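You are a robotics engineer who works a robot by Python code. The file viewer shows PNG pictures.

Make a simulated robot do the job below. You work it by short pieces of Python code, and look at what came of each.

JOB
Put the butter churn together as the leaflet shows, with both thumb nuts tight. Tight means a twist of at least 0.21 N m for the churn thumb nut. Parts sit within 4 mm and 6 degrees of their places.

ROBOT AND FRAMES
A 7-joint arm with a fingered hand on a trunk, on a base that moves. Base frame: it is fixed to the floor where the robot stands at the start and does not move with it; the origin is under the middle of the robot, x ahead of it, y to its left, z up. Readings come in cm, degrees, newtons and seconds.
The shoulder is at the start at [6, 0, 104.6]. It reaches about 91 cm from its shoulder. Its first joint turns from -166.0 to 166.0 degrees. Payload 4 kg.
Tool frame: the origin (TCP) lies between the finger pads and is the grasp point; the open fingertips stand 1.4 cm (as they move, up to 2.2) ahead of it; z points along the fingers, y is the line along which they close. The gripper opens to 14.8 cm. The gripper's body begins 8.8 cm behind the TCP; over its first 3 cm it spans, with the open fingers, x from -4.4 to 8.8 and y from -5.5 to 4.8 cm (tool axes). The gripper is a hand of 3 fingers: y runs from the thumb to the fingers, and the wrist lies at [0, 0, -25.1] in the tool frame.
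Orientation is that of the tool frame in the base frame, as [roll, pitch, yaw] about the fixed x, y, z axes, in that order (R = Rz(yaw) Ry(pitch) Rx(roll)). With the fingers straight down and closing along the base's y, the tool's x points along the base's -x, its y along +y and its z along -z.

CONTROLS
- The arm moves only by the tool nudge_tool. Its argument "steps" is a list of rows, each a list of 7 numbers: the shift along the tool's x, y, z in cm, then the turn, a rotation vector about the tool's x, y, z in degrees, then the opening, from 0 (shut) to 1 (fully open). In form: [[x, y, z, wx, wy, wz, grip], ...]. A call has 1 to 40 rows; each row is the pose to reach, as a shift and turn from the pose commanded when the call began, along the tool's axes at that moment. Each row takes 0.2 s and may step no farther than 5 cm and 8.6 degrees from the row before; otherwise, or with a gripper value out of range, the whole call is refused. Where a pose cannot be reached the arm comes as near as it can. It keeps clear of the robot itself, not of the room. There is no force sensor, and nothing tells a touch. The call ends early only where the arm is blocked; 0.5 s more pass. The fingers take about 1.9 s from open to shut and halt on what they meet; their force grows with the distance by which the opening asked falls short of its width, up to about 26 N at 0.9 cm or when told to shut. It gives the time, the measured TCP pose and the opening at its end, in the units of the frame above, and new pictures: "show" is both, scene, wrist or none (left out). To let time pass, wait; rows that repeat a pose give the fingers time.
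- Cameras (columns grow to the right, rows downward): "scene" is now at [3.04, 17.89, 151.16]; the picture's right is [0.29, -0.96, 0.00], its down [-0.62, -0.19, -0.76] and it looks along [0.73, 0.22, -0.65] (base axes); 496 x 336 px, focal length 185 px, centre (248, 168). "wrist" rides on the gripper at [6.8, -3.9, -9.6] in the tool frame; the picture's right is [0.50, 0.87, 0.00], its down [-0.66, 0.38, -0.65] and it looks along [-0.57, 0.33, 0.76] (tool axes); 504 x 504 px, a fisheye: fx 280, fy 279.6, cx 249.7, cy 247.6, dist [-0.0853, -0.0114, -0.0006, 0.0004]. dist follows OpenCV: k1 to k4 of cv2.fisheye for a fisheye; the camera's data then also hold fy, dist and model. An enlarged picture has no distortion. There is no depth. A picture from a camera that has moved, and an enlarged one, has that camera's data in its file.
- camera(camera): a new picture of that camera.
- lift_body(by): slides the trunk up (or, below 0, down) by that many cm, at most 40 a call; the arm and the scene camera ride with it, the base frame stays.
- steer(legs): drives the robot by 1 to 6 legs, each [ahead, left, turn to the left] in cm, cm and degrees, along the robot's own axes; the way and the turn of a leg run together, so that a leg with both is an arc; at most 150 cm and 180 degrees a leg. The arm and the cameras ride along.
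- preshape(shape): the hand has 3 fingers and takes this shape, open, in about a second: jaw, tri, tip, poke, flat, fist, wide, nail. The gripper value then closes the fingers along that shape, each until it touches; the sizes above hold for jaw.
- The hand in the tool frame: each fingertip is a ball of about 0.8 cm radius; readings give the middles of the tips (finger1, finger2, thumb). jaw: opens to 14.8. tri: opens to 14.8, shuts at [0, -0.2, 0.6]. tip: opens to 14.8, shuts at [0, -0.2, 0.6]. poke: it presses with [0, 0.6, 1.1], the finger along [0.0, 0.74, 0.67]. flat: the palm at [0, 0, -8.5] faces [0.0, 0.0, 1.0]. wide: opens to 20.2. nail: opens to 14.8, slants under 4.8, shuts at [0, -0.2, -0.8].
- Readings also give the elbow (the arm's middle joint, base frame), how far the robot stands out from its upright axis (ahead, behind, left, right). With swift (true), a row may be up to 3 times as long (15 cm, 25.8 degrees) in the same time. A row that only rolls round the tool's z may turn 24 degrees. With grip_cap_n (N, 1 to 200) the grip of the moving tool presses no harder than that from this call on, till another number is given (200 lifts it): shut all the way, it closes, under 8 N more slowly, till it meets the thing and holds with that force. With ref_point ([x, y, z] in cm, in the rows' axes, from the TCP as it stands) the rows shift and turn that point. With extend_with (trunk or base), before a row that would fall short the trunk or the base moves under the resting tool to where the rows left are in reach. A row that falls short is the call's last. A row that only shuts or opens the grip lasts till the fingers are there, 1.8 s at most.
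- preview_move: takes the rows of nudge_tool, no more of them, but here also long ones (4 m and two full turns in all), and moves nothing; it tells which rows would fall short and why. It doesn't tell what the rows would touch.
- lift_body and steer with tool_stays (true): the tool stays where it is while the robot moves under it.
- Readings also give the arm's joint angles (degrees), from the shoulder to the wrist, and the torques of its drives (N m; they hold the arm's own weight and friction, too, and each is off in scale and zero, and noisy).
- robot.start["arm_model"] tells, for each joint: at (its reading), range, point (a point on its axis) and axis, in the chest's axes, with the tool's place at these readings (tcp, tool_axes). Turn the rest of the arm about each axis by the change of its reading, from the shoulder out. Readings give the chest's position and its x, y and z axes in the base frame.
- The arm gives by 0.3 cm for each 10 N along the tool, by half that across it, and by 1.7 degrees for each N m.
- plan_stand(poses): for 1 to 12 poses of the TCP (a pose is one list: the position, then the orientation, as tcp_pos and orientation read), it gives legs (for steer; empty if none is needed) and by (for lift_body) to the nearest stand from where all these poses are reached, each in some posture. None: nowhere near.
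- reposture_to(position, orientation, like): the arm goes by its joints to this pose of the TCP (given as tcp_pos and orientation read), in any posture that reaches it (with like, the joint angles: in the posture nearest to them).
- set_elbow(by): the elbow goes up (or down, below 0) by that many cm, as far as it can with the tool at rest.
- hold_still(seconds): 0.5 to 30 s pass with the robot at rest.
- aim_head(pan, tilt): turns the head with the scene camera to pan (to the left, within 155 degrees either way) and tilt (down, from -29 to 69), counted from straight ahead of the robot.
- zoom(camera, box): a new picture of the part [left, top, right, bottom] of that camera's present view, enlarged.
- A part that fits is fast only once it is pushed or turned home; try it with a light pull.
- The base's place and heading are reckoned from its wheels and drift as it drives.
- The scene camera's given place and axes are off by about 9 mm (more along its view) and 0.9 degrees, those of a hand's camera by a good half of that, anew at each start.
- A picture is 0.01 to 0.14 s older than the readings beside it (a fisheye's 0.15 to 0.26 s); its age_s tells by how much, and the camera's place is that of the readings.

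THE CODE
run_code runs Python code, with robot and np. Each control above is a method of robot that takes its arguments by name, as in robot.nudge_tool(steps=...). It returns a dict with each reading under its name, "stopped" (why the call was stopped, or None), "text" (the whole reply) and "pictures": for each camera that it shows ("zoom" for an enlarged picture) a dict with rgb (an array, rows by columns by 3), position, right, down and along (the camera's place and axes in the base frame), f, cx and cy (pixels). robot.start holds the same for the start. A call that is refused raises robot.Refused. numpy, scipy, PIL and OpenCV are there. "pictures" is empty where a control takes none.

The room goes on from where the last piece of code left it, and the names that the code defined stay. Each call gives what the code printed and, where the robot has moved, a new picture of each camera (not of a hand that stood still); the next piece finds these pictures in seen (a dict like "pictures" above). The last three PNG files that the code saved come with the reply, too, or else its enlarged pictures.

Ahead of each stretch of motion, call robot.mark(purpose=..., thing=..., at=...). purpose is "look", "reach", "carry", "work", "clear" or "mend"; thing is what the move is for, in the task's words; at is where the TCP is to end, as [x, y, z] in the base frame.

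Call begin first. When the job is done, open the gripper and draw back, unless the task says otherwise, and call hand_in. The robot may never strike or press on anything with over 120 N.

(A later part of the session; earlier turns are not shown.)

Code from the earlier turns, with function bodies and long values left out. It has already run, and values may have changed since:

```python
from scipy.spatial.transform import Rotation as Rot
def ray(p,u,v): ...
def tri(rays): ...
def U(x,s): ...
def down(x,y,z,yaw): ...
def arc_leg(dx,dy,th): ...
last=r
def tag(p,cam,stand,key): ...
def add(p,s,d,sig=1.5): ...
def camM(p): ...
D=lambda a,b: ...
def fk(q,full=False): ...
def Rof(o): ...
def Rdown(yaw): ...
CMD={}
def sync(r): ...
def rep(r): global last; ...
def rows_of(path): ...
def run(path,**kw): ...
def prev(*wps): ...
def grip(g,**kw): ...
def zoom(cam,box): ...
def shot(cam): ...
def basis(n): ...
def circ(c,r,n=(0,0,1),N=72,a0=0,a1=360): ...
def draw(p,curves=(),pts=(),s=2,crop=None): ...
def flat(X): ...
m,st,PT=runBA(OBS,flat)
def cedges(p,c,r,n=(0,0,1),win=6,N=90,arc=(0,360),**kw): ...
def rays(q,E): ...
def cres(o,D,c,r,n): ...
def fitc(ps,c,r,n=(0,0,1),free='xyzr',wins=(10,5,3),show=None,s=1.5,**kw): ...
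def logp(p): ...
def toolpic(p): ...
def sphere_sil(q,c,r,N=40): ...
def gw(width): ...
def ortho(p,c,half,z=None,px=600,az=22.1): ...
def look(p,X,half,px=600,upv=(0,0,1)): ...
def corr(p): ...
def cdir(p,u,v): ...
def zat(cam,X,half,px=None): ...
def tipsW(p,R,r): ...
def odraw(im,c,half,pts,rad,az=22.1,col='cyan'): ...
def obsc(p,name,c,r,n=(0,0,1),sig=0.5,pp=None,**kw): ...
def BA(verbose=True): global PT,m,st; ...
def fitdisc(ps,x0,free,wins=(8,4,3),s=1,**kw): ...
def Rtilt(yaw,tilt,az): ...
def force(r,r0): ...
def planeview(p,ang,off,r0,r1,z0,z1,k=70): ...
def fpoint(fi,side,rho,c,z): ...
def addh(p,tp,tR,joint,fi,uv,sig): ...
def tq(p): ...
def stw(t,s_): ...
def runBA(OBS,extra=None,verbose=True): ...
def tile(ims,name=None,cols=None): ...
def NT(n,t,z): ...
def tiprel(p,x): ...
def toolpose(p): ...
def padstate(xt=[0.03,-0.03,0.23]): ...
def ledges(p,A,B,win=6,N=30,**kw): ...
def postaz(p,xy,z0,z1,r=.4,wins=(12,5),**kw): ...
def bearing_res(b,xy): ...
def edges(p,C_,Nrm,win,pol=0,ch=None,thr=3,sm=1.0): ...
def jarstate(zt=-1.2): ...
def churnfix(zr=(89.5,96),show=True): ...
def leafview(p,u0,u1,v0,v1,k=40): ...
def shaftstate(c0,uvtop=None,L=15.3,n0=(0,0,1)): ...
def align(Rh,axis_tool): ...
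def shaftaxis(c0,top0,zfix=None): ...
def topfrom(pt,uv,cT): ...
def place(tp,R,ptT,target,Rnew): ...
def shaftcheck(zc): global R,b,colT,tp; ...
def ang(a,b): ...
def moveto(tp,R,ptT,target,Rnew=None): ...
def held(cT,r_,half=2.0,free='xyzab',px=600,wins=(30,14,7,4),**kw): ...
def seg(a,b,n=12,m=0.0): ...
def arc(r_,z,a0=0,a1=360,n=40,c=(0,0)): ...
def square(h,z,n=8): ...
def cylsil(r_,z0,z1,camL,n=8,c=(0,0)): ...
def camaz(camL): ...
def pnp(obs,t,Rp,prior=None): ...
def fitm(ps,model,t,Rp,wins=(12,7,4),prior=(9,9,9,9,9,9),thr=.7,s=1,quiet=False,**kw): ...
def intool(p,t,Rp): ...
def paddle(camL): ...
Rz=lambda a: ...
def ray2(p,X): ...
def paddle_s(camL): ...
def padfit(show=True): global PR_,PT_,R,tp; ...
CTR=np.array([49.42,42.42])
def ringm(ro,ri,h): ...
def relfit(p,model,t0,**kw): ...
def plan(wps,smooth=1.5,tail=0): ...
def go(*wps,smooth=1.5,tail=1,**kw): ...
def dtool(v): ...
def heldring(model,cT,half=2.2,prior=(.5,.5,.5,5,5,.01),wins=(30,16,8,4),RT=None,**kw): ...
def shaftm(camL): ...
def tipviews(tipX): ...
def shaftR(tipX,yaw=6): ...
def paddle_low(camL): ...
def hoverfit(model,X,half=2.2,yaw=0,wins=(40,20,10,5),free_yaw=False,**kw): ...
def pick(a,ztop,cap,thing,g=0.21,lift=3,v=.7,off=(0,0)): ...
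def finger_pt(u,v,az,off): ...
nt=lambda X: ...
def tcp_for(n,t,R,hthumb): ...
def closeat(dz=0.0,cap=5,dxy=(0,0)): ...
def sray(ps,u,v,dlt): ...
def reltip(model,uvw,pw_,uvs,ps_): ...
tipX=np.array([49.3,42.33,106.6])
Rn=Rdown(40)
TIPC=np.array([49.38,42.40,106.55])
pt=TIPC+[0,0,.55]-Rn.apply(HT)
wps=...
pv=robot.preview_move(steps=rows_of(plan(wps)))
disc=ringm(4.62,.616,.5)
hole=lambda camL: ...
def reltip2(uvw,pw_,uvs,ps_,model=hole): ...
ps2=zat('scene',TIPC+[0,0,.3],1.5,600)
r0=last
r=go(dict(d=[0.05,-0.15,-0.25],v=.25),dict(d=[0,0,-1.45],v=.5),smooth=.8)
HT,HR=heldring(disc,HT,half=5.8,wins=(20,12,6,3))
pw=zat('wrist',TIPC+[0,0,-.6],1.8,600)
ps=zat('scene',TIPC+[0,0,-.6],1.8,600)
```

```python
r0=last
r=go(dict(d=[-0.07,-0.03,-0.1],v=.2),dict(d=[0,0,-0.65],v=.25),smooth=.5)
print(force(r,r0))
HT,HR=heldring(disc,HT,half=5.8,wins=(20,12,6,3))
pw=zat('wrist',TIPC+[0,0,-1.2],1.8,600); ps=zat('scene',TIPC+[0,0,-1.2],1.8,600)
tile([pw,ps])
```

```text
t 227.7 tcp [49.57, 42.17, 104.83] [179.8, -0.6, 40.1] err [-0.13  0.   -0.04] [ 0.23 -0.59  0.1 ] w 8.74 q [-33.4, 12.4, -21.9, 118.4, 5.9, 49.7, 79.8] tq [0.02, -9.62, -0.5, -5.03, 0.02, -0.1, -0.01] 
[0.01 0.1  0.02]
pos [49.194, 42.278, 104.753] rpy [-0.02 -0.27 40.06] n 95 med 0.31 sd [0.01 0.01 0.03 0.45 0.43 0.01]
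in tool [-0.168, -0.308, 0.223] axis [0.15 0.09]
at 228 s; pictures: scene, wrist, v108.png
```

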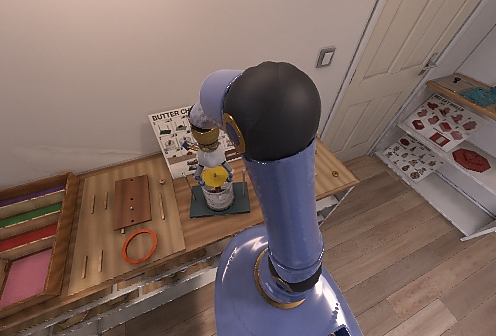

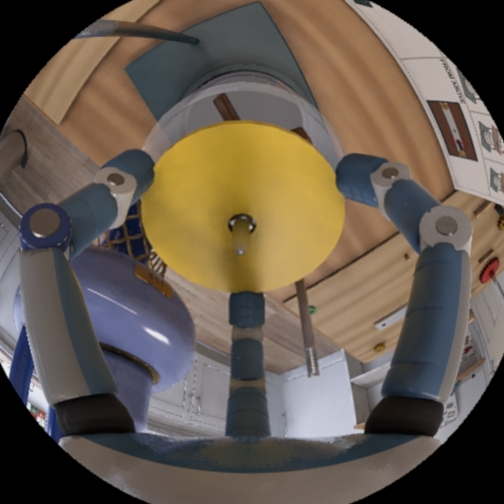

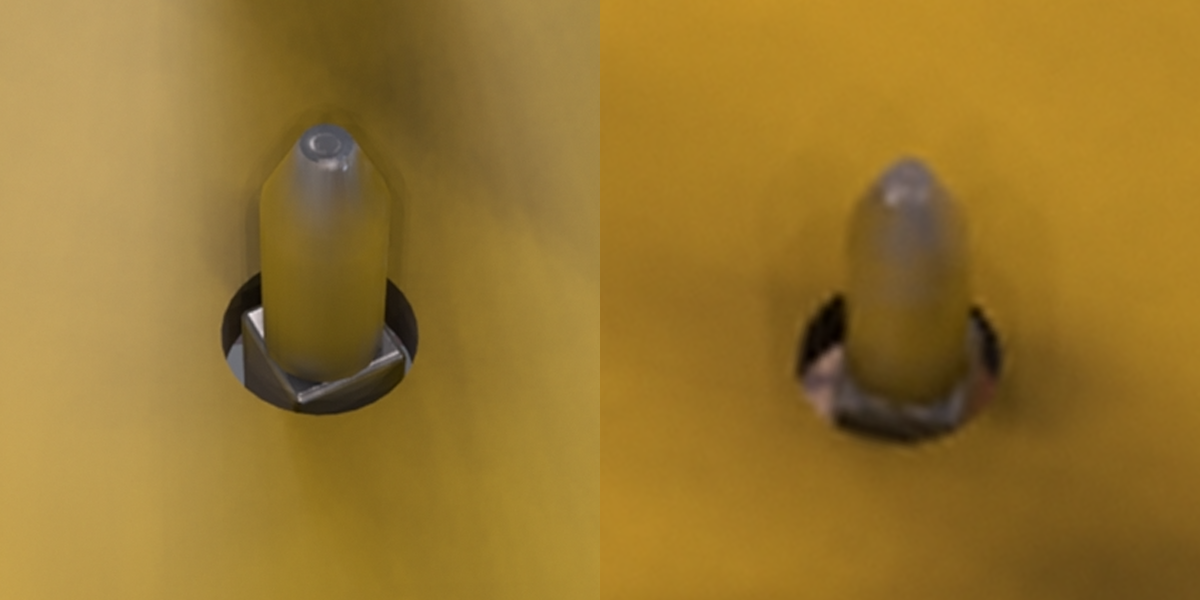

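```python
r0=last
r=go(dict(d=[0.02,0.05,-1.55],v=.5),smooth=.8); print(force(r,r0))
robot.mark(purpose='clear',thing='yellow disc',at=[49.6,42.3,111])
r=grip(0.68)
tile([zat('wrist',np.r_[CTR,101.5],7,700),zat('scene',np.r_[CTR,102.5],8,700)])
```

```text
t 228.8 tcp [49.62, 42.22, 103.44] [179.8, -0.6, 40.1] err [-0.1   0.    0.12] [ 0.23 -0.59  0.1 ] w 8.74 q [-32.9, 13.9, -21.6, 119.6, 6.8, 47.1, 78.8] tq [0.04, -9.97, -0.57, -4.99, 0.05, -0.08, 0.0] 
[ 0.14  0.04 -0.47]
t 230.3 tcp [49.62, 42.24, 103.44] [179.8, -0.6, 40.1] err [-0.1   0.02  0.12] [ 0.23 -0.59  0.1 ] w 9.99 q [-32.9, 13.9, -21.6, 119.6, 6.8, 47.1, 78.8] tq [-0.06, -9.72, -0.7, -5.0, 0.04, -0.02, -0.01] 
tips [[4.95, 2.87, 0.56], [-5.11, 2.88, 0.6], [0.05, -5.81, 0.61]]
at 230 s; pictures: scene, wrist, v109.png
```

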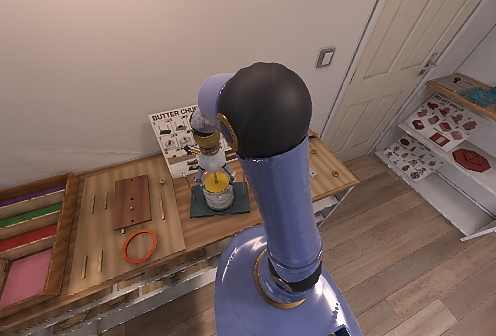

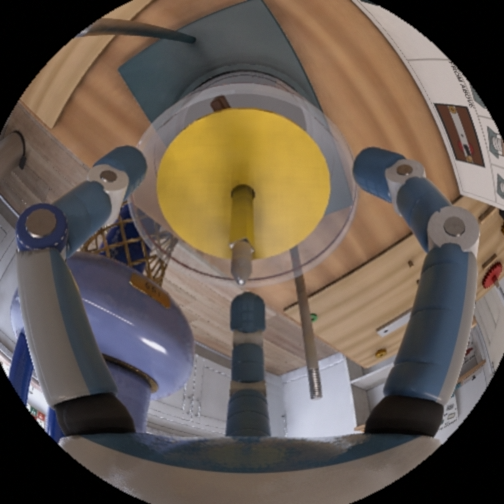

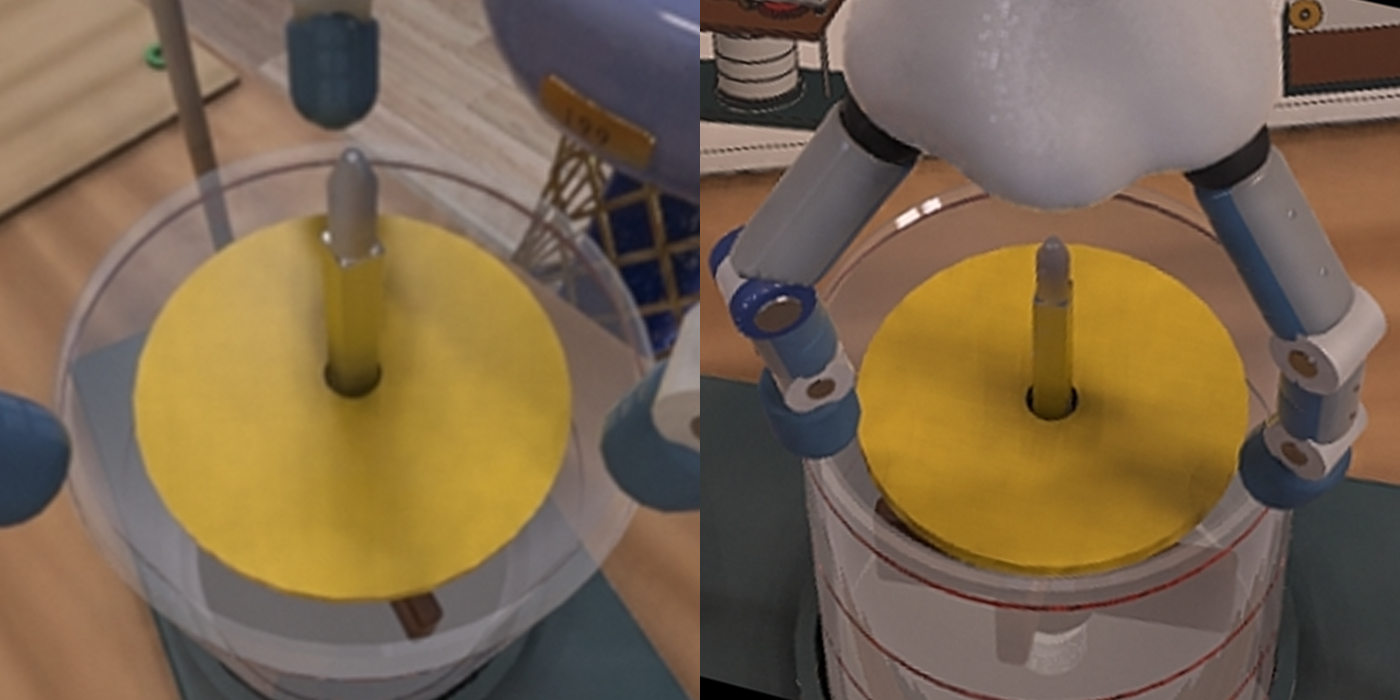

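```python
pw=zat('wrist',np.r_[CTR,100.7],7.2,800)
x=fitc(pw,[49.3,42.35,100.6],4.62,free='xyzab',wins=(14,6,3),s=1); im=fitc.ims
xr=fitc(pw,[49.3,42.35,101.6],5.9,free='xyz',wins=(8,4,3),s=1); im+=fitc.ims
p1,p2=tipviews(tipX)
GX=np.array([29.53,70.29,88.06]); pg=zat('scene',GX,7.5,700)
xg=fitc(pg,GX,6.11,free='xy',wins=(8,4,2),s=1)
tile([im[1].resize((600,600)),p1,p2,pg],cols=3)
```

```text
c [49.344, 42.367, 100.428] r 4.62 tilt [ 0.28 -0.07] n 85 med px 0.37
c [49.244, 42.396, 101.529] r 5.9 tilt [0. 0.] n 45 med px 0.59
c [29.563, 70.264, 88.06] r 6.11 tilt [0. 0.] n 84 med px 0.51
at 230 s; pictures: v110.png
```

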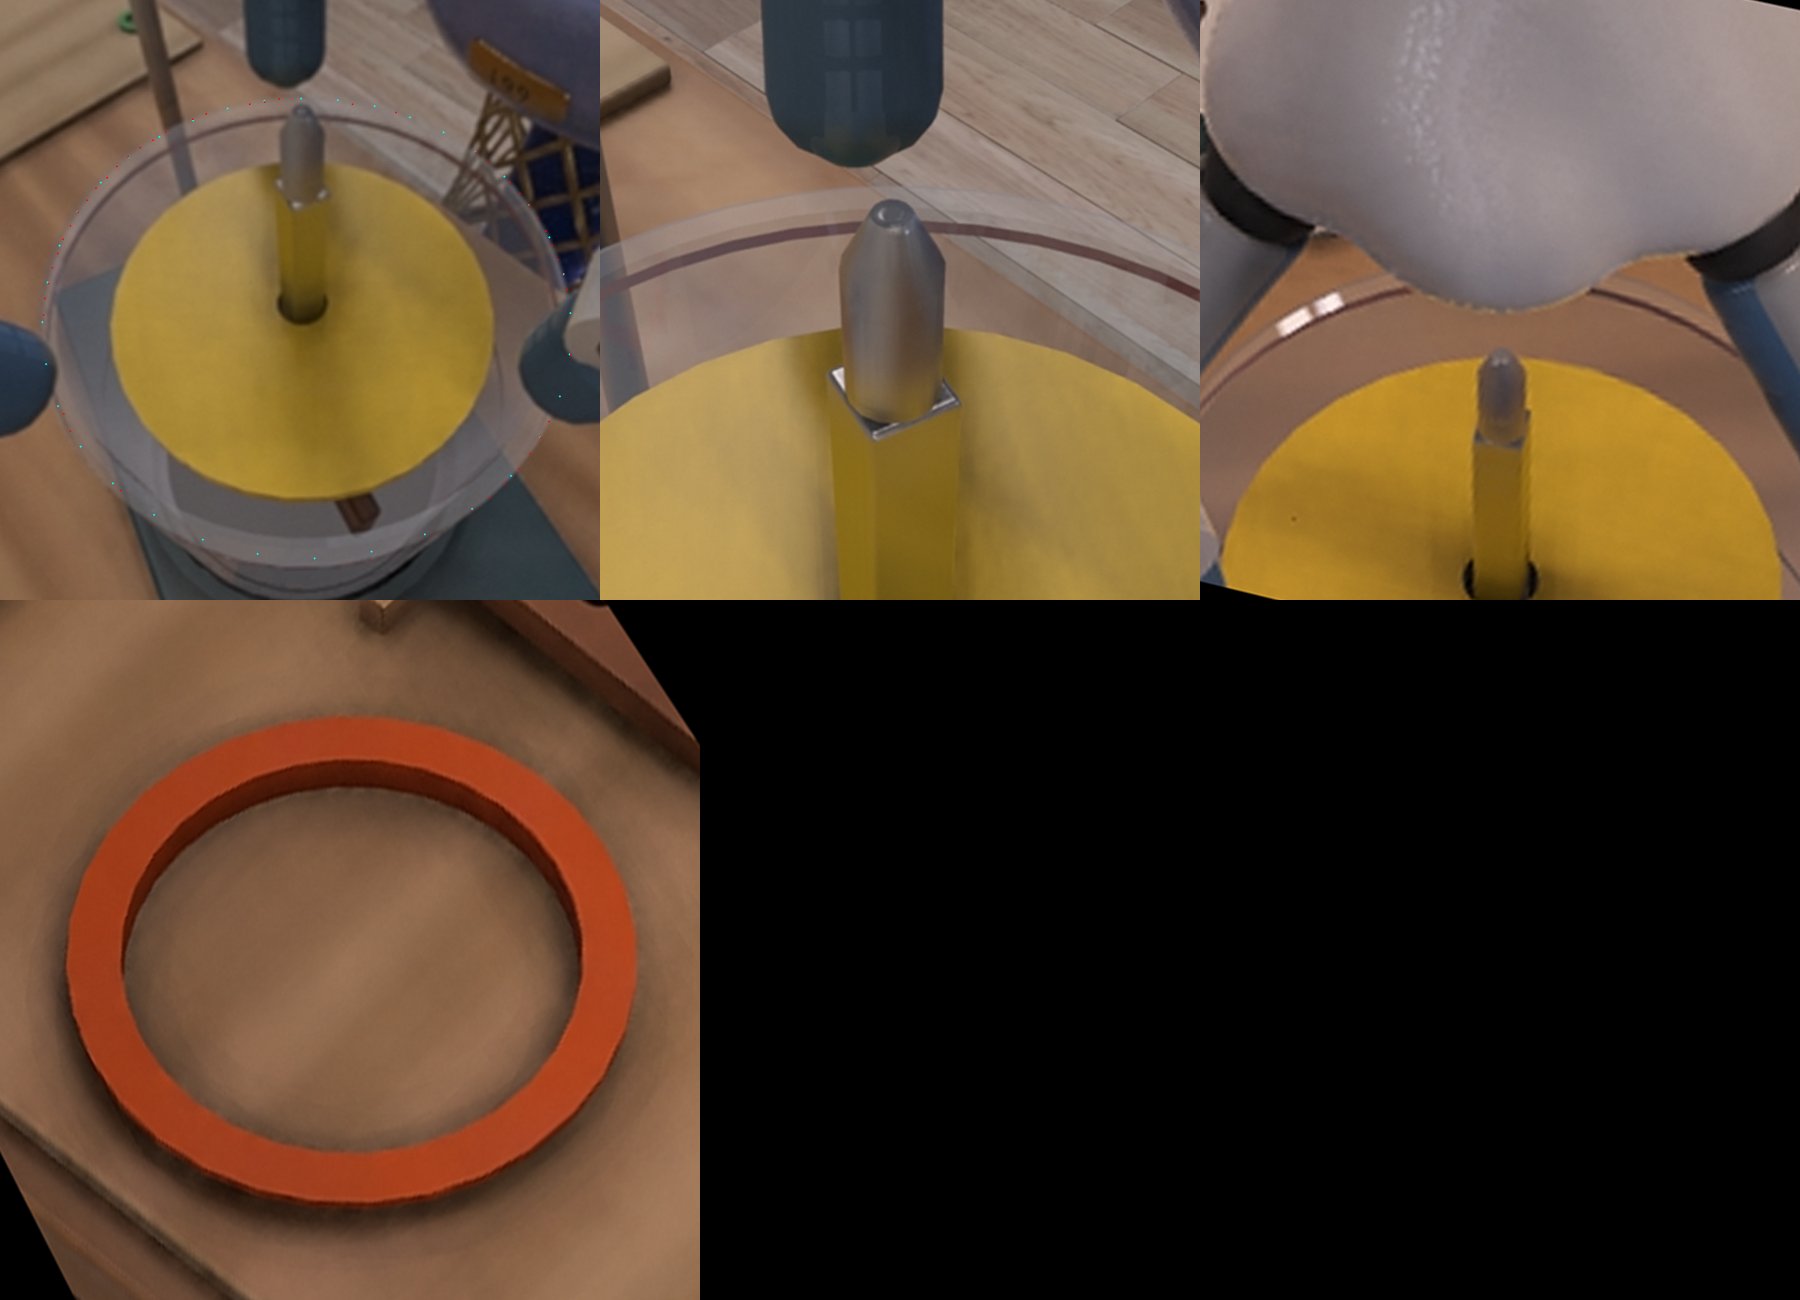

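```python
GX=np.array([29.55,70.27,88.06]); ph=GX+[0,0,2.8]
robot.mark(purpose='reach',thing='orange gasket',at=(GX+[0,0,.25]).round(1).tolist())
wps=[dict(d=[0,0,7.6],v=2.5),dict(p=[40,57,111.5],R=Rdown(45),g=.85,v=3.8),dict(p=[32,67,102],R=Rdown(48),g=.93,v=3.8),dict(p=ph+[0,0,3],v=3),dict(p=ph+[0,0,.8],v=1.5),dict(p=ph,v=.5)]
pv=robot.preview_move(steps=rows_of(plan(wps))); print(pv['text'])
if 'every row is in reach' in pv['text']:
    r=go(*wps)
    gask=lambda camL:[arc(6.11,0,n=64),arc(4.93,0,n=64)]
    a,t,Rw=hoverfit(gask,GX,half=7.5,wins=(20,10,6,3)); im=fitm.ims[0]
    az=np.radians(78)
    tile([im,zat('wrist',t+[-6*np.cos(az-.6),-6*np.sin(az-.6),-.5],2.2,600),zat('wrist',t+[6*np.cos(az),6*np.sin(az),-.5],2.2,600)])
```

```text
every row is in reach
fingertips at the last pose, as now bent (base frame): [[35.1, 72.1, 90.3], [28.3, 64.6, 90.2], [25.3, 74.2, 90.2]]
t 234.5 tcp [29.59, 70.49, 90.94] [179.7, -0.4, 48.0] err [0.04 0.22 0.08] [ 0.1  -0.49 -0.  ] w 13.68 q [-61.4, 44.9, -7.1, 92.4, 6.9, 43.0, 114.9] tq [0.33, -16.79, -0.66, -4.72, 0.05, -0.02, -0.02] 
pos [29.415, 70.187, 88.057] rpy [0. 0. 0.] n 128 med 0.54 sd [0.01 0.01 0.02 0.01 0.01 0.01]
in tool [-0.229, -0.059, 2.746]
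at 235 s; pictures: scene, wrist, v111.png
```

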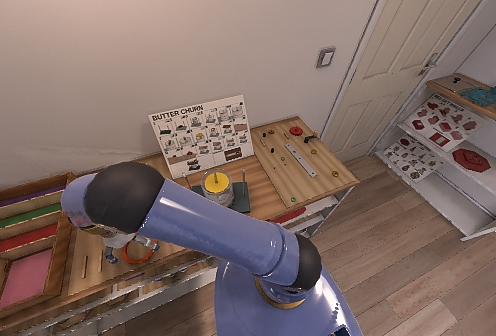

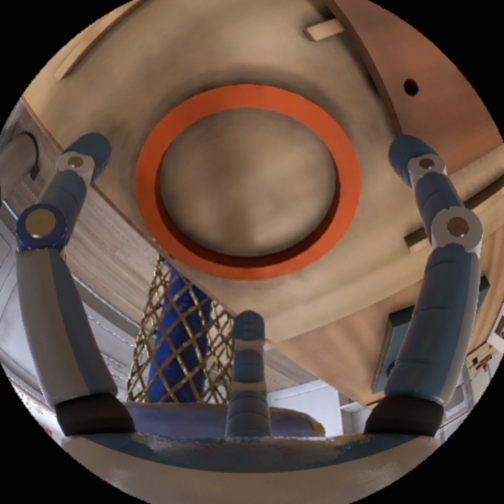

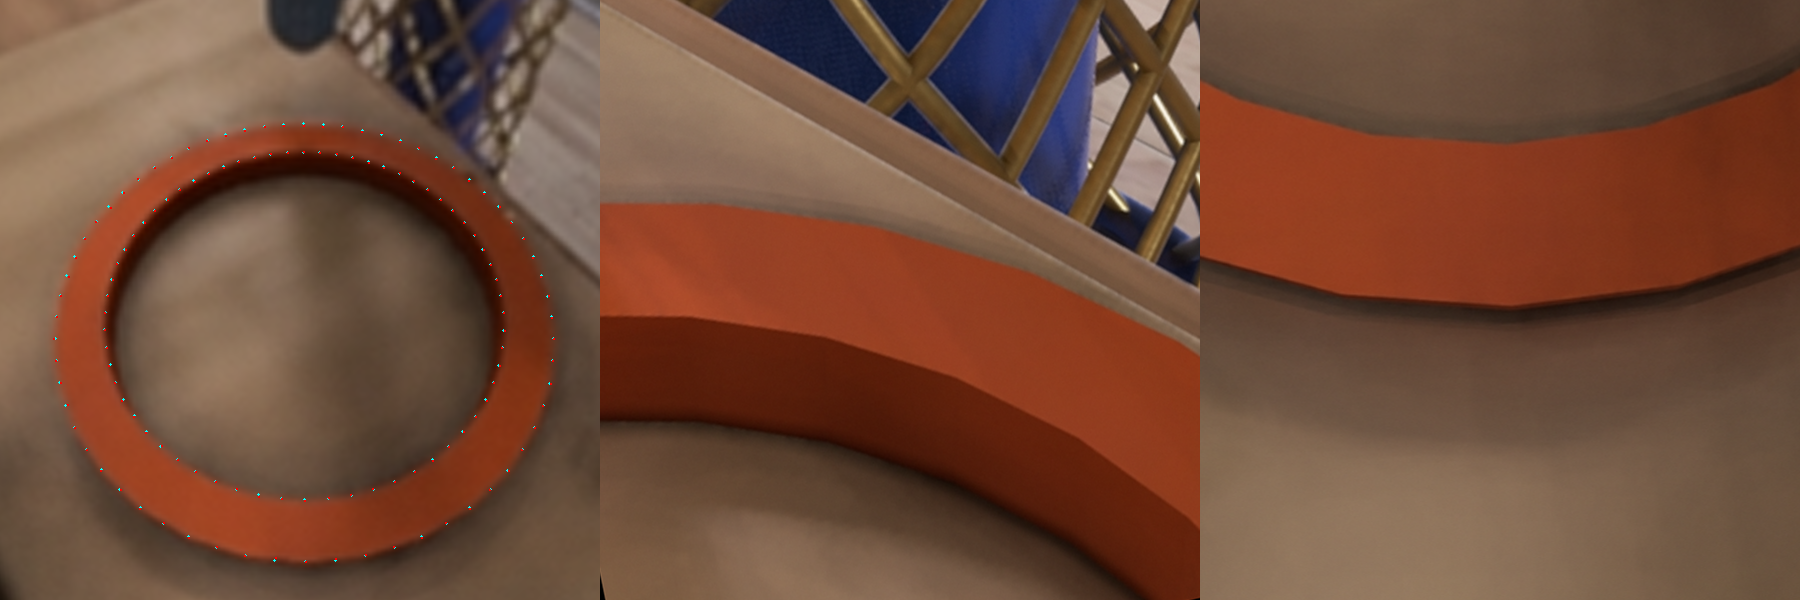

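```python
r0=last
tp,Rt=toolpose(hoverfit.p)
d=dtool([a[0],a[1],a[2]-0.36]); print(d)
Rn=Rot.from_rotvec(np.radians([-0.1,0.45,0]))*CMD['R']
r=go(dict(d=d*[1,1,.5],R=Rn,v=.6),dict(d=d*[0,0,.5],g=.9,v=.4),smooth=1)
print(force(r,r0))
a,t,Rw=hoverfit(gask,t,half=7.5,wins=(20,10,6,3)); im=fitm.ims[0]; print(r['fingertips'])
x=fitc(hoverfit.p,t,6.11,free='xyzab',wins=(4,3,2)); tp,Rt=toolpose(hoverfit.p); print(Rt.inv().apply(x[:3]-tp),np.degrees(Rt.inv().apply([x[4],x[5],1])[:2]))
tipw=[tp+Rt.apply(f) for f in r['fingertips']]
tile([im,zat('scene',tipw[1],2.5,600),zat('wrist',tipw[1],2.2,600)])
```

```text
[-0.2  -0.13 -2.39]
t 236.4 tcp [29.43, 70.22, 88.37] [-179.8, 0.1, 48.0] err [ 0.08  0.08 -0.1 ] [ 0.16 -0.23 -0.  ] w 13.19 q [-60.9, 47.4, -6.5, 92.7, 7.6, 40.3, 114.2] tq [0.14, -16.84, -0.56, -4.53, -0.02, -0.04, -0.02] 
[-0.03  0.02  0.25]
pos [29.387, 70.088, 88.204] rpy [-0.  0.  0.] n 123 med 0.49 sd [0.01 0.01 0.02 0.01 0.01 0.01]
in tool [-0.017, 0.016, 0.307]
[[6.47, 3.62, 0.67], [-6.44, 3.77, 0.62], [-0.02, -7.39, 0.57]]
c [29.401, 70.074, 88.187] r 6.11 tilt [ 0.17 -0.04] n 75 med px 0.29
[-0.02  0.04  0.32] [-0.08  0.03]
at 236 s; pictures: scene, wrist, v112.png
```

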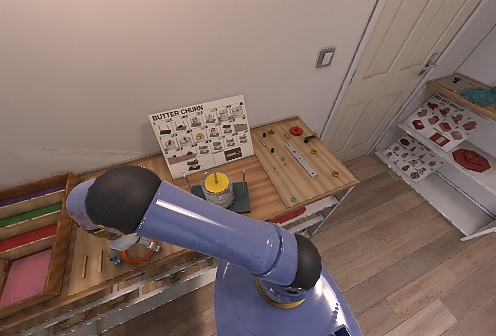

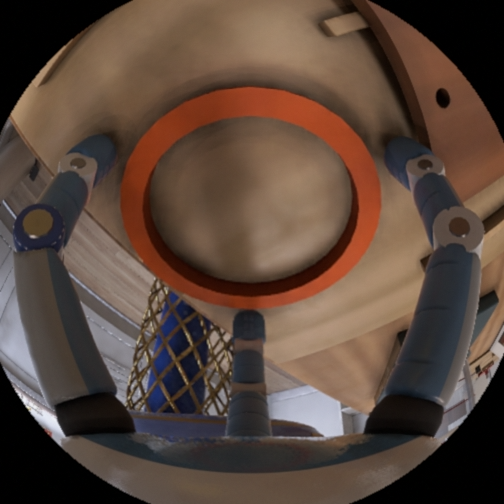

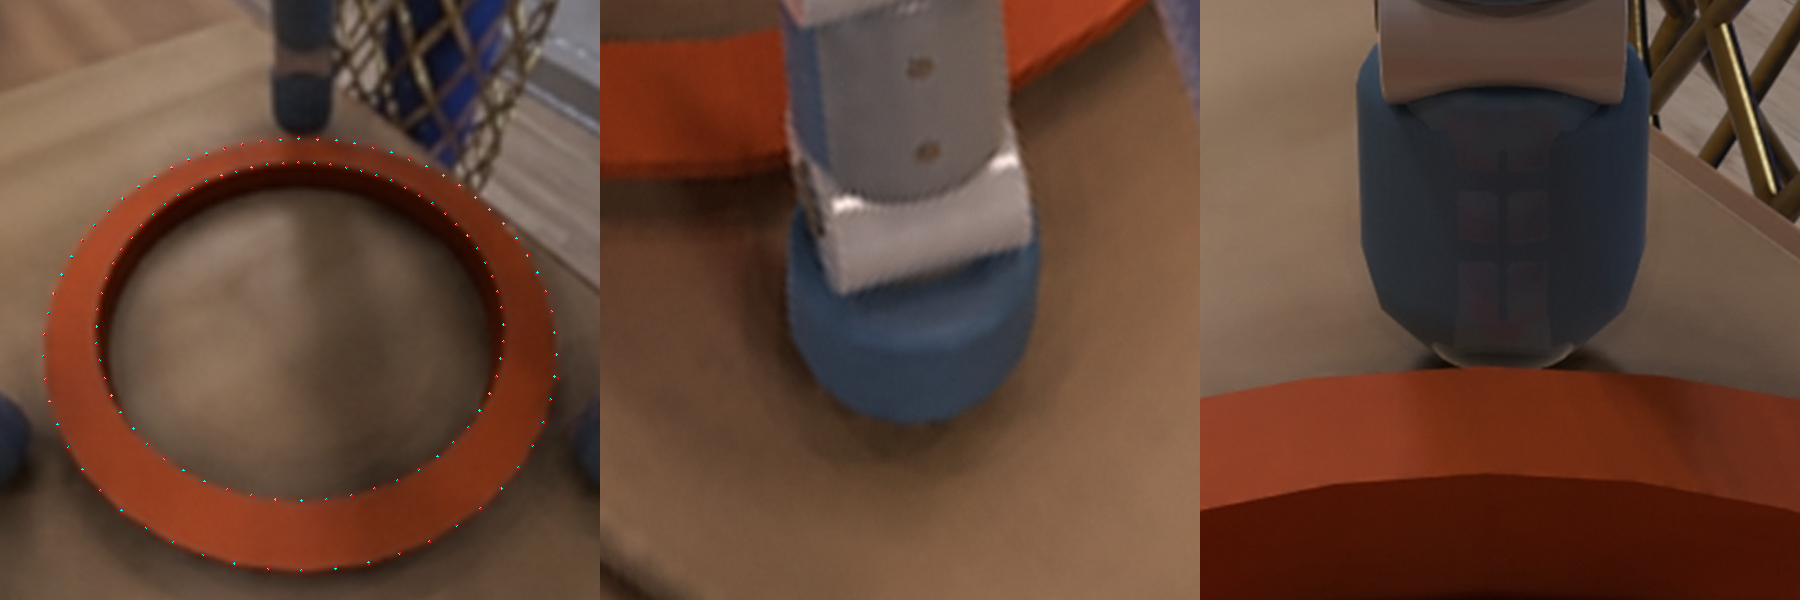

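```python
r=grip(0.0,grip_cap_n=5)
HT,HR=heldring(gask,np.array([0,0,.32]),half=7.5,wins=(20,12,6,3))
if abs(HT[2]-.32)<.2:
    robot.mark(purpose='carry',thing='orange gasket',at=[49.3,42.4,102.2])
    r=go(dict(d=[0,0,1.0],v=.4),dict(d=[0.3,-.5,2.2],v=.9)); print(r['fingertips'])
    HT,HR=heldring(gask,HT,half=7.5,wins=(20,12,6,3))
tp,Rt=toolpose(heldring.p)
tile([fitm.ims[0],zat('scene',tp+[-2,-5,-1],4,600)])
```

```text
t 237.7 tcp [29.45, 70.22, 88.38] [-179.7, 0.1, 48.0] err [ 0.1   0.08 -0.09] [ 0.23 -0.16 -0.  ] w 11.66 q [-60.9, 47.4, -6.5, 92.7, 7.7, 40.3, 114.2] tq [-0.01, -16.95, -0.39, -4.43, 0.06, -0.08, 0.0] 
tips [[5.57, 3.25, 0.55], [-5.75, 3.24, 0.59], [0.01, -6.8, 0.58]]
pos [29.226, 70.1, 88.251] rpy [ 0.08 -0.   48.04] n 121 med 0.28 sd [0.02 0.01 0.03 0.36 0.36 0.01]
in tool [-0.126, -0.114, 0.277] axis [-0.16 -0.07]
t 239.5 tcp [29.74, 69.83, 91.75] [-179.8, 0.1, 48.0] err [0.09 0.19 0.08] [ 0.16 -0.23 -0.  ] w 11.65 q [-60.9, 43.2, -7.1, 93.9, 7.3, 43.3, 114.1] tq [0.12, -15.95, -0.78, -5.14, 0.02, 0.06, 0.0] 
[[5.57, 3.25, 0.55], [-5.75, 3.24, 0.59], [0.01, -6.8, 0.58]]
pos [29.58, 69.702, 91.414] rpy [-0.5   0.24 48.03] n 114 med 0.54 sd [0.02 0.02 0.03 0.43 0.41 0.01]
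in tool [-0.095, -0.164, 0.297] axis [ 0.16 -0.62]
at 239 s; pictures: scene, wrist, v113.png
```

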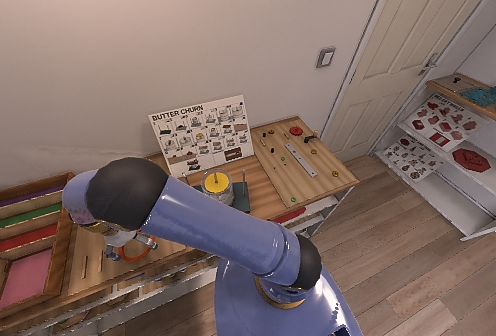

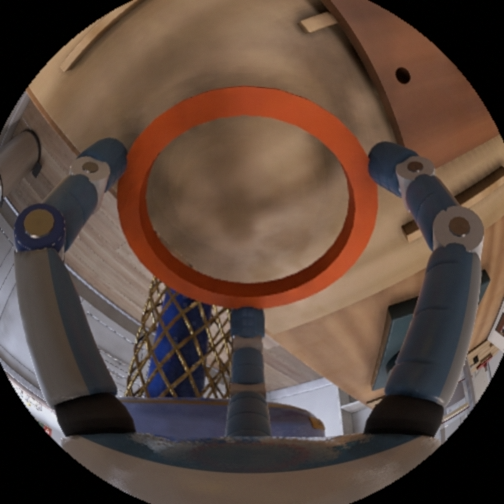

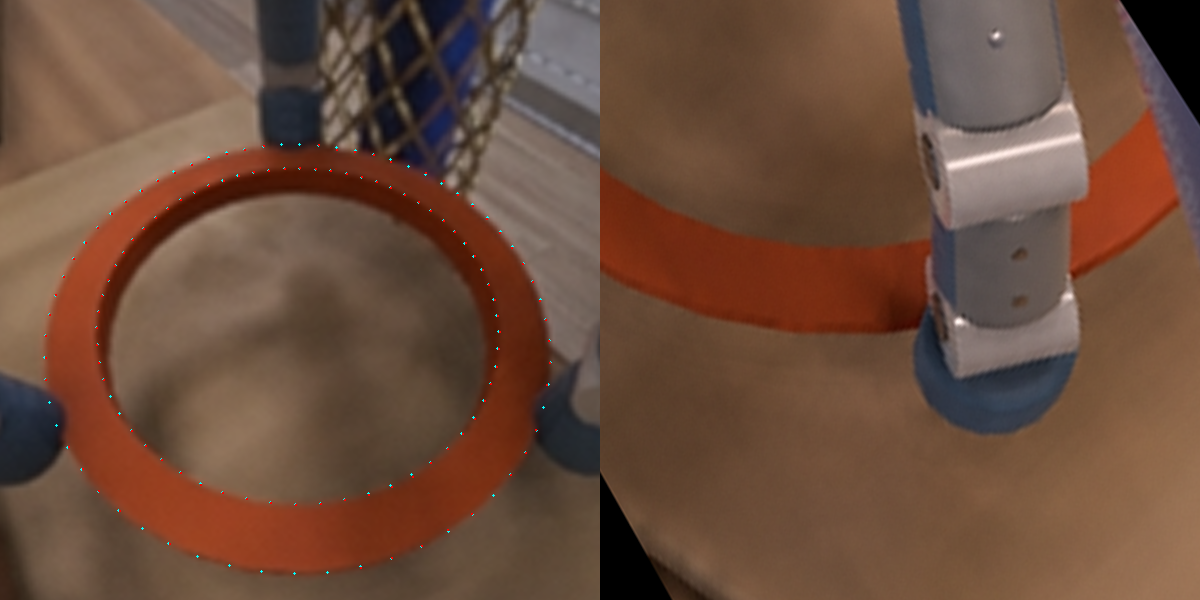

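```python
LW={'hole1':zat('wrist',PT['lid1'],2.5),'stud':zat('wrist',PT['stud'],3),'all':shot('wrist'),'A':zat('wrist',PT['lidA'],3),'B':zat('wrist',PT['lidB'],3),'C':zat('wrist',PT['lidC'],3),'D':zat('wrist',PT['lidD'],3)}
print({k:PT[k] for k in ('lid1','lidc','lid2','lidA','lidB','lidC','lidD','stud')})
Rn=Rot.from_rotvec(np.radians([-0.2,0.45,0]))*Rdown(36)
JC=np.array([49.40,42.40,101.6])
pt=JC+[0,0,1.7]-Rn.apply(HT)
wps=[dict(p=[32,67,103],R=Rdown(46),v=3),dict(p=[38,59.5,112],R=Rdown(42),v=3.2),dict(p=pt+[-.6,1.0,7.8],R=Rn,v=3),dict(p=pt+[0,0,5],v=1.6),dict(p=pt+[0,0,1],v=1.4),dict(p=pt,v=.5)]
pv=robot.preview_move(steps=rows_of(plan(wps))); print(pv['text'])
if 'every row is in reach' in pv['text']:
    r0=last; r=go(*wps)
    HT,HR=heldring(gask,HT,half=7.5,wins=(20,12,6,3)); im0=fitm.ims[0]
    pw=heldring.p; ps=zat('scene',JC+[0,0,.5],7.5,800)
    tile([pw,ps])
```

```text
Traceback (most recent call last):
  File "code138", line 1, in <module>
    LW={'hole1':zat('wrist',PT['lid1'],2.5),'stud':zat('wrist',PT['stud'],3),'all':shot('wrist'),'A':zat('wrist',PT['lidA'],3),'B':zat('wrist',PT['lidB'],3),'C':zat('wrist',PT['lidC'],3),'D':zat('wrist',PT['lidD'],3)}
                                                                                                                                                                                               ~~~^^^^^^^^^^^^^^^^^^^^^^
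  File "code19", line 32, in zat
    p=zoom(cam,[*lo,*hi])
  File "code12", line 44, in zoom
    p=robot.zoom(camera=cam,box=[float(x) for x in box])['pictures']['zoom']; p['rd']=LOG[-1]; return tag(p,cam,STAND[0],cam[0]+str(NK[0]))
      ~~~~~~~~~~^^^^^^^^^^^^^^^^^^^^^^^^^^^^^^^^^^^^^^^^
Refused: the op, or a key or number that it needs
at 239 s; pictures: 650_zoom.png, 651_zoom.png, 652_zoom.png
```

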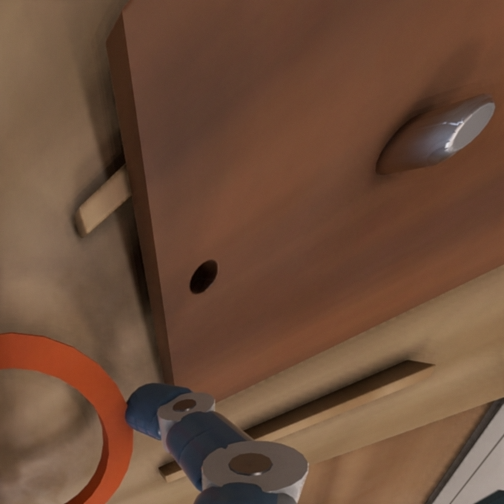

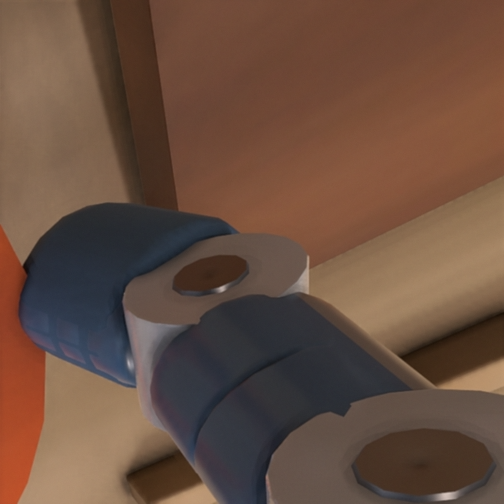

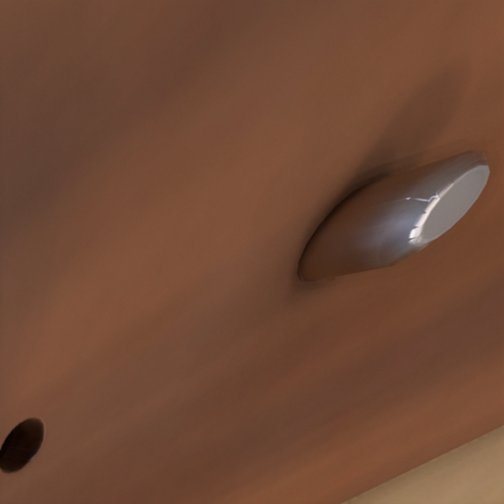

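```python
LW={'hole1':zat('wrist',PT['lid1'],2.5),'stud':zat('wrist',PT['stud'],3),'all':shot('wrist')}
print({k:PT[k] for k in ('lid1','lidc','lid2','lidA','lidB','lidC','lidD','stud')})
Rn=Rot.from_rotvec(np.radians([-0.2,0.45,0]))*Rdown(36)
JC=np.array([49.40,42.40,101.6])
pt=JC+[0,0,1.7]-Rn.apply(HT)
wps=[dict(p=[32,67,103],R=Rdown(46),v=3),dict(p=[38,59.5,112],R=Rdown(42),v=3.2),dict(p=pt+[-.6,1.0,7.8],R=Rn,v=3),dict(p=pt+[0,0,5],v=1.6),dict(p=pt+[0,0,1],v=1.4),dict(p=pt,v=.5)]
pv=robot.preview_move(steps=rows_of(plan(wps))); print(pv['text'])
if 'every row is in reach' in pv['text']:
    r0=last; r=go(*wps)
    HT,HR=heldring(gask,HT,half=7.5,wins=(20,12,6,3)); im0=fitm.ims[0]
    pw=heldring.p; ps=zat('scene',JC+[0,0,.5],7.5,800)
    tile([pw,ps])
```

```text
{'lid1': array([38.43, 75.91, 89.04]), 'lidc': array([48.19, 79.93, 89.01]), 'lid2': array([57.89, 83.9 , 89.02]), 'lidA': array([34.66, 81.43, 89.59]), 'lidB': array([39.6 , 69.42, 88.04]), 'lidC': array([61.63, 78.36, 88.19]), 'lidD': array([56.84, 90.48, 89.64]), 'stud': array([43.47, 77.85, 90.34])}
every row is in reach
fingertips at the last pose, as now bent (base frame): [[55.9, 43.1, 103.0], [46.8, 36.4, 103.0], [45.5, 47.9, 103.0]]
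t 244.3 tcp [49.54, 42.41, 103.43] [179.8, 0.0, 36.1] err [-0.04  0.09 -0.17] [ 0.04 -0.57  0.1 ] w 11.52 q [-34.0, 14.3, -22.6, 118.7, 7.1, 48.3, 82.8] tq [0.05, -10.42, -0.64, -4.8, 0.05, -0.09, -0.01] 
pos [49.451, 42.513, 103.302] rpy [-0.11  0.14 36.04] n 116 med 0.41 sd [0.02 0.01 0.03 0.4  0.41 0.01]
in tool [-0.081, -0.236, 0.264] axis [0.07 0.02]
at 244 s; pictures: scene, wrist, v114.png
```

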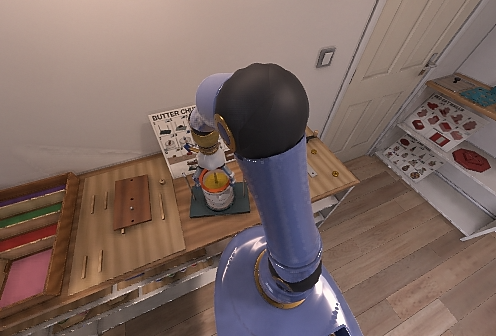

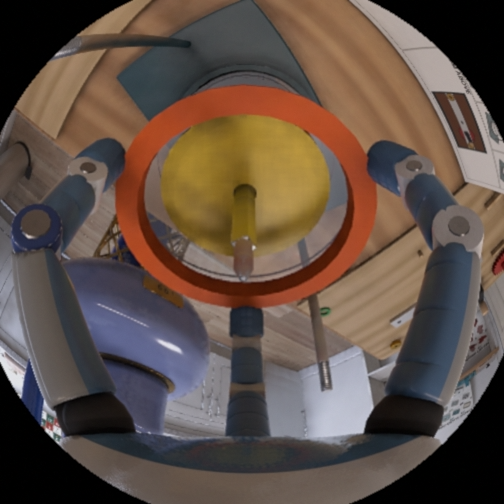

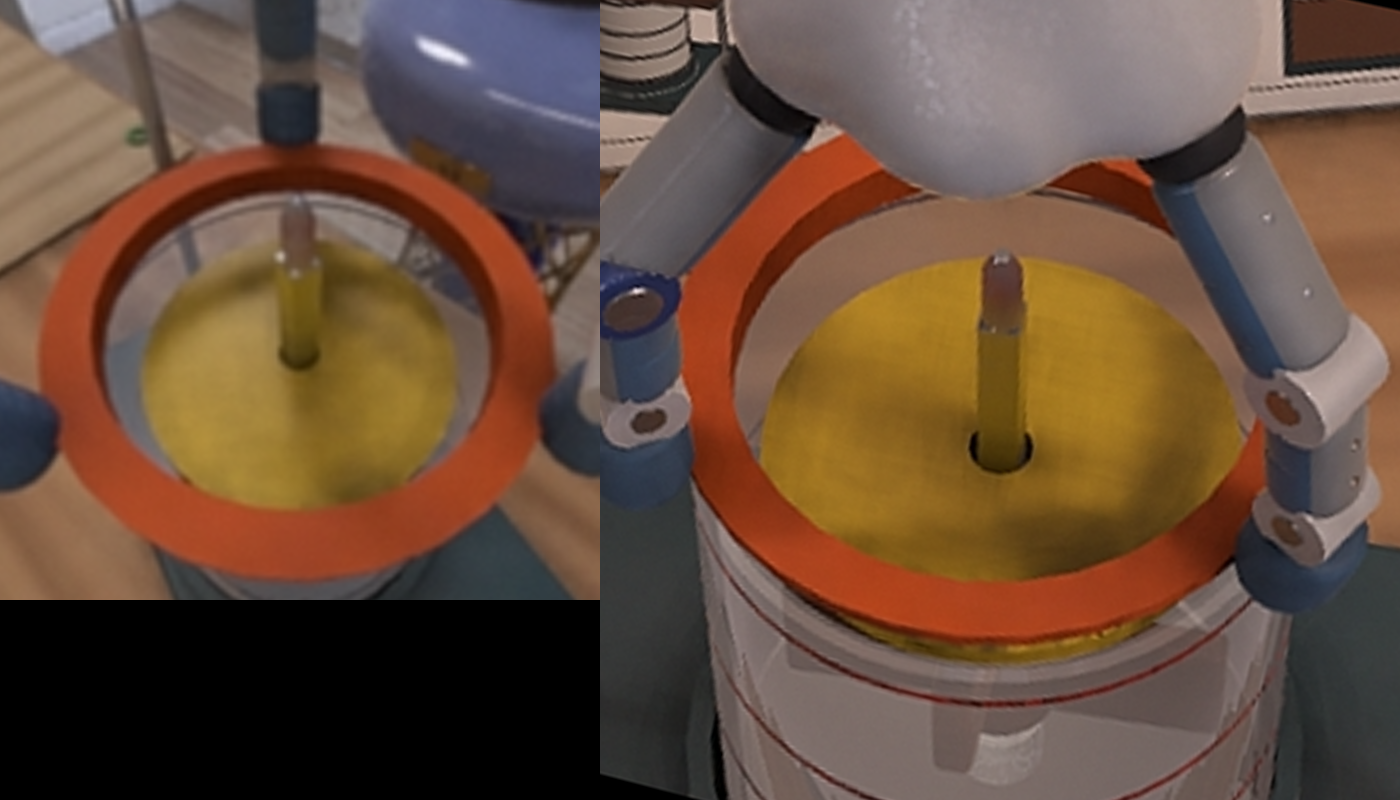

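```python
tp,Rt=toolpose(pw); Hc=tp+Rt.apply(HT); print('held',Hc)
def arcm(r,a0,a1,n=48): return lambda camL:[arc(r,0,camaz(camL)+a0,camaz(camL)+a1,n)]
td,_=fitm(pw,arcm(4.62,55,305),[49.35,42.4,100.5],Rz(0),prior=(.5,.5,.3,.01,.01,.01),wins=(10,6,3)); ims=fitm.ims
print('wrist: disc - gasket',td-Hc)
ps=zat('scene',JC+[0,0,-.5],7.5,900)
g2,_=fitm(ps,lambda c:[arc(6.11,0,camaz(c)-55,camaz(c)+55,30),arc(4.93,0,camaz(c)-70,camaz(c)+70,30),arc(4.93,0,camaz(c)+240,camaz(c)+290,10)],Hc,Rz(0),prior=(.5,.5,.001,.01,.01,.01),wins=(10,5,3)); ims+=fitm.ims
d2,_=fitm(ps,arcm(4.62,90,270),td,Rz(0),prior=(.5,.5,.001,.01,.01,.01),wins=(10,5,3)); ims+=fitm.ims
print('scene: disc - gasket',d2-g2)
print(g2)
tile(ims[:2]+[draw(ps,[circ(np.r_[d2[:2],td[2]+1.1],5.9),circ(np.r_[d2[:2],td[2]+1.1],5.5)],s=1)],cols=3)
```

```text
held [ 49.45  42.51 103.3 ]
pos [49.343, 42.379, 100.263] rpy [ 0.  0. -0.] n 40 med 0.54 sd [0.03 0.05 0.06 0.01 0.01 0.01]
wrist: disc - gasket [-0.11 -0.13 -3.04]
pos [49.536, 42.508, 103.302] rpy [-0.  0.  0.] n 63 med 0.56 sd [0.01 0.01 0.   0.01 0.01 0.01]
pos [49.586, 42.436, 100.263] rpy [ 0. -0. -0.] n 45 med 0.41 sd [0.02 0.02 0.   0.01 0.01 0.01]
scene: disc - gasket [ 0.05 -0.07 -3.04]
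[ 49.54  42.51 103.3 ]
at 244 s; pictures: v115.png
```

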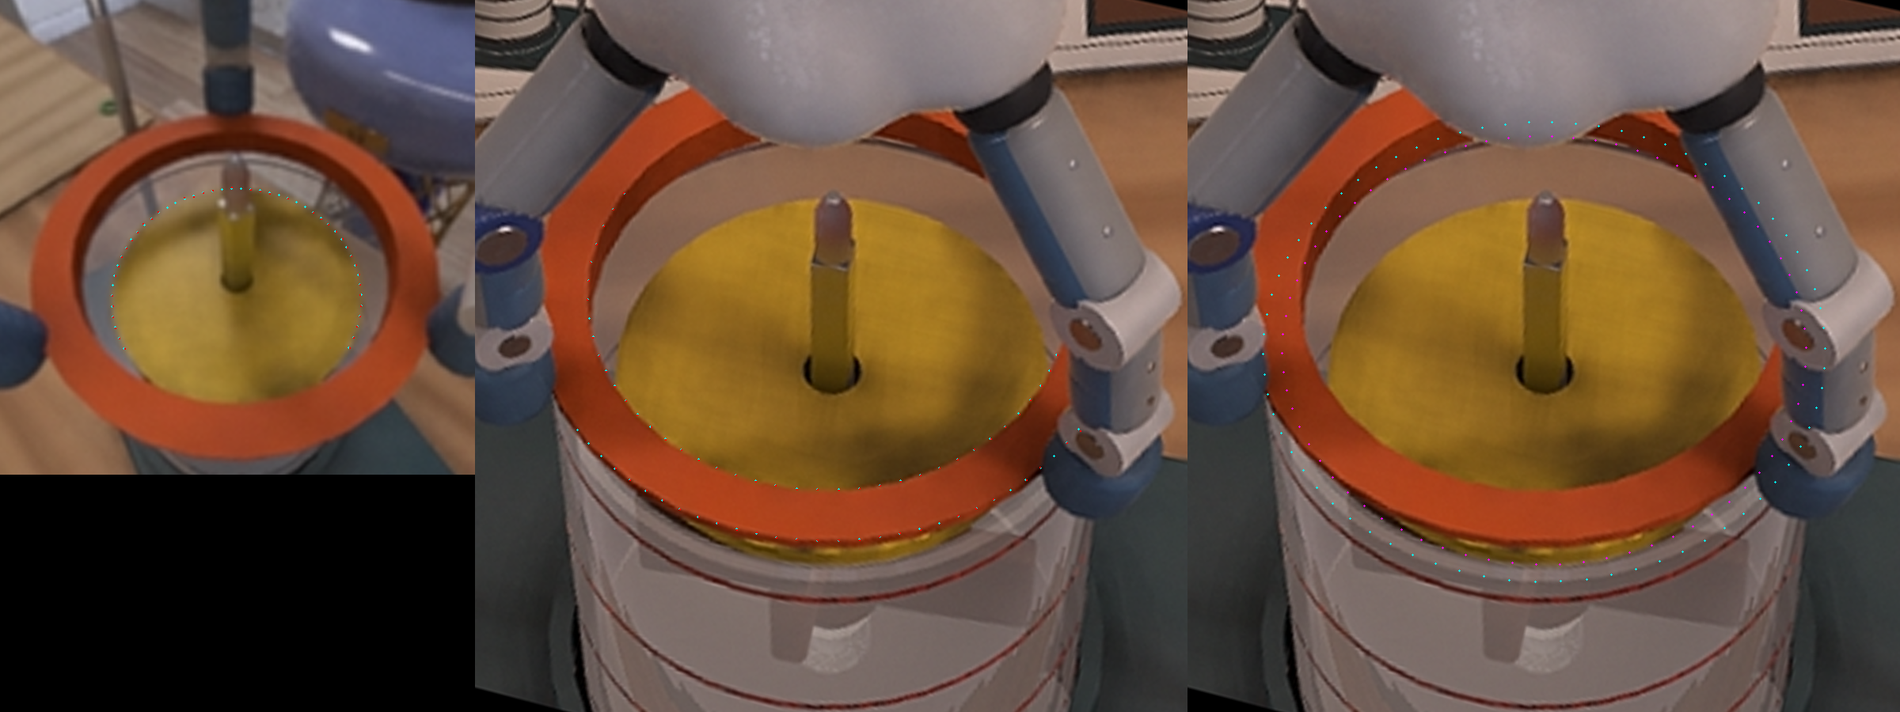

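```python
r0=last
r=go(dict(d=[-0.1,-0.1,-0.4],v=.3),dict(d=[0,0,-1.0],v=.3),smooth=.6)
print(force(r,r0))
HT,HR=heldring(gask,HT,half=7.5,wins=(20,12,6,3)); pw=heldring.p; tp,Rt=toolpose(pw); Hc=tp+Rt.apply(HT)
td,_=fitm(pw,arcm(4.62,75,285),Hc+[0,0,-1.5],Rz(0),prior=(.5,.5,.3,.01,.01,.01),wins=(10,6,3)); print('disc - gasket',td-Hc)
ps=zat('scene',JC+[0,0,-.5],7.5,900)
tile([fitm.ims[0],ps])
```

```text
t 245.8 tcp [49.29, 42.28, 102.18] [179.9, 0.0, 36.1] err [-0.19  0.06 -0.02] [ 0.12 -0.51  0.1 ] w 11.52 q [-33.6, 15.5, -22.2, 120.1, 7.9, 45.8, 82.1] tq [0.24, -10.15, -0.64, -4.55, 0.01, -0.03, -0.03] 
[0.1  0.3  0.59]
pos [49.272, 42.412, 101.952] rpy [-0.13  0.11 36.22] n 117 med 0.46 sd [0.02 0.02 0.03 0.41 0.42 0.01]
in tool [-0.081, -0.235, 0.269] axis [-0.03  0.09]
pos [49.367, 42.386, 100.374] rpy [0. 0. 0.] n 44 med 0.36 sd [0.04 0.07 0.07 0.01 0.01 0.01]
disc - gasket [ 0.09 -0.03 -1.58]
at 246 s; pictures: scene, wrist, v116.png
```

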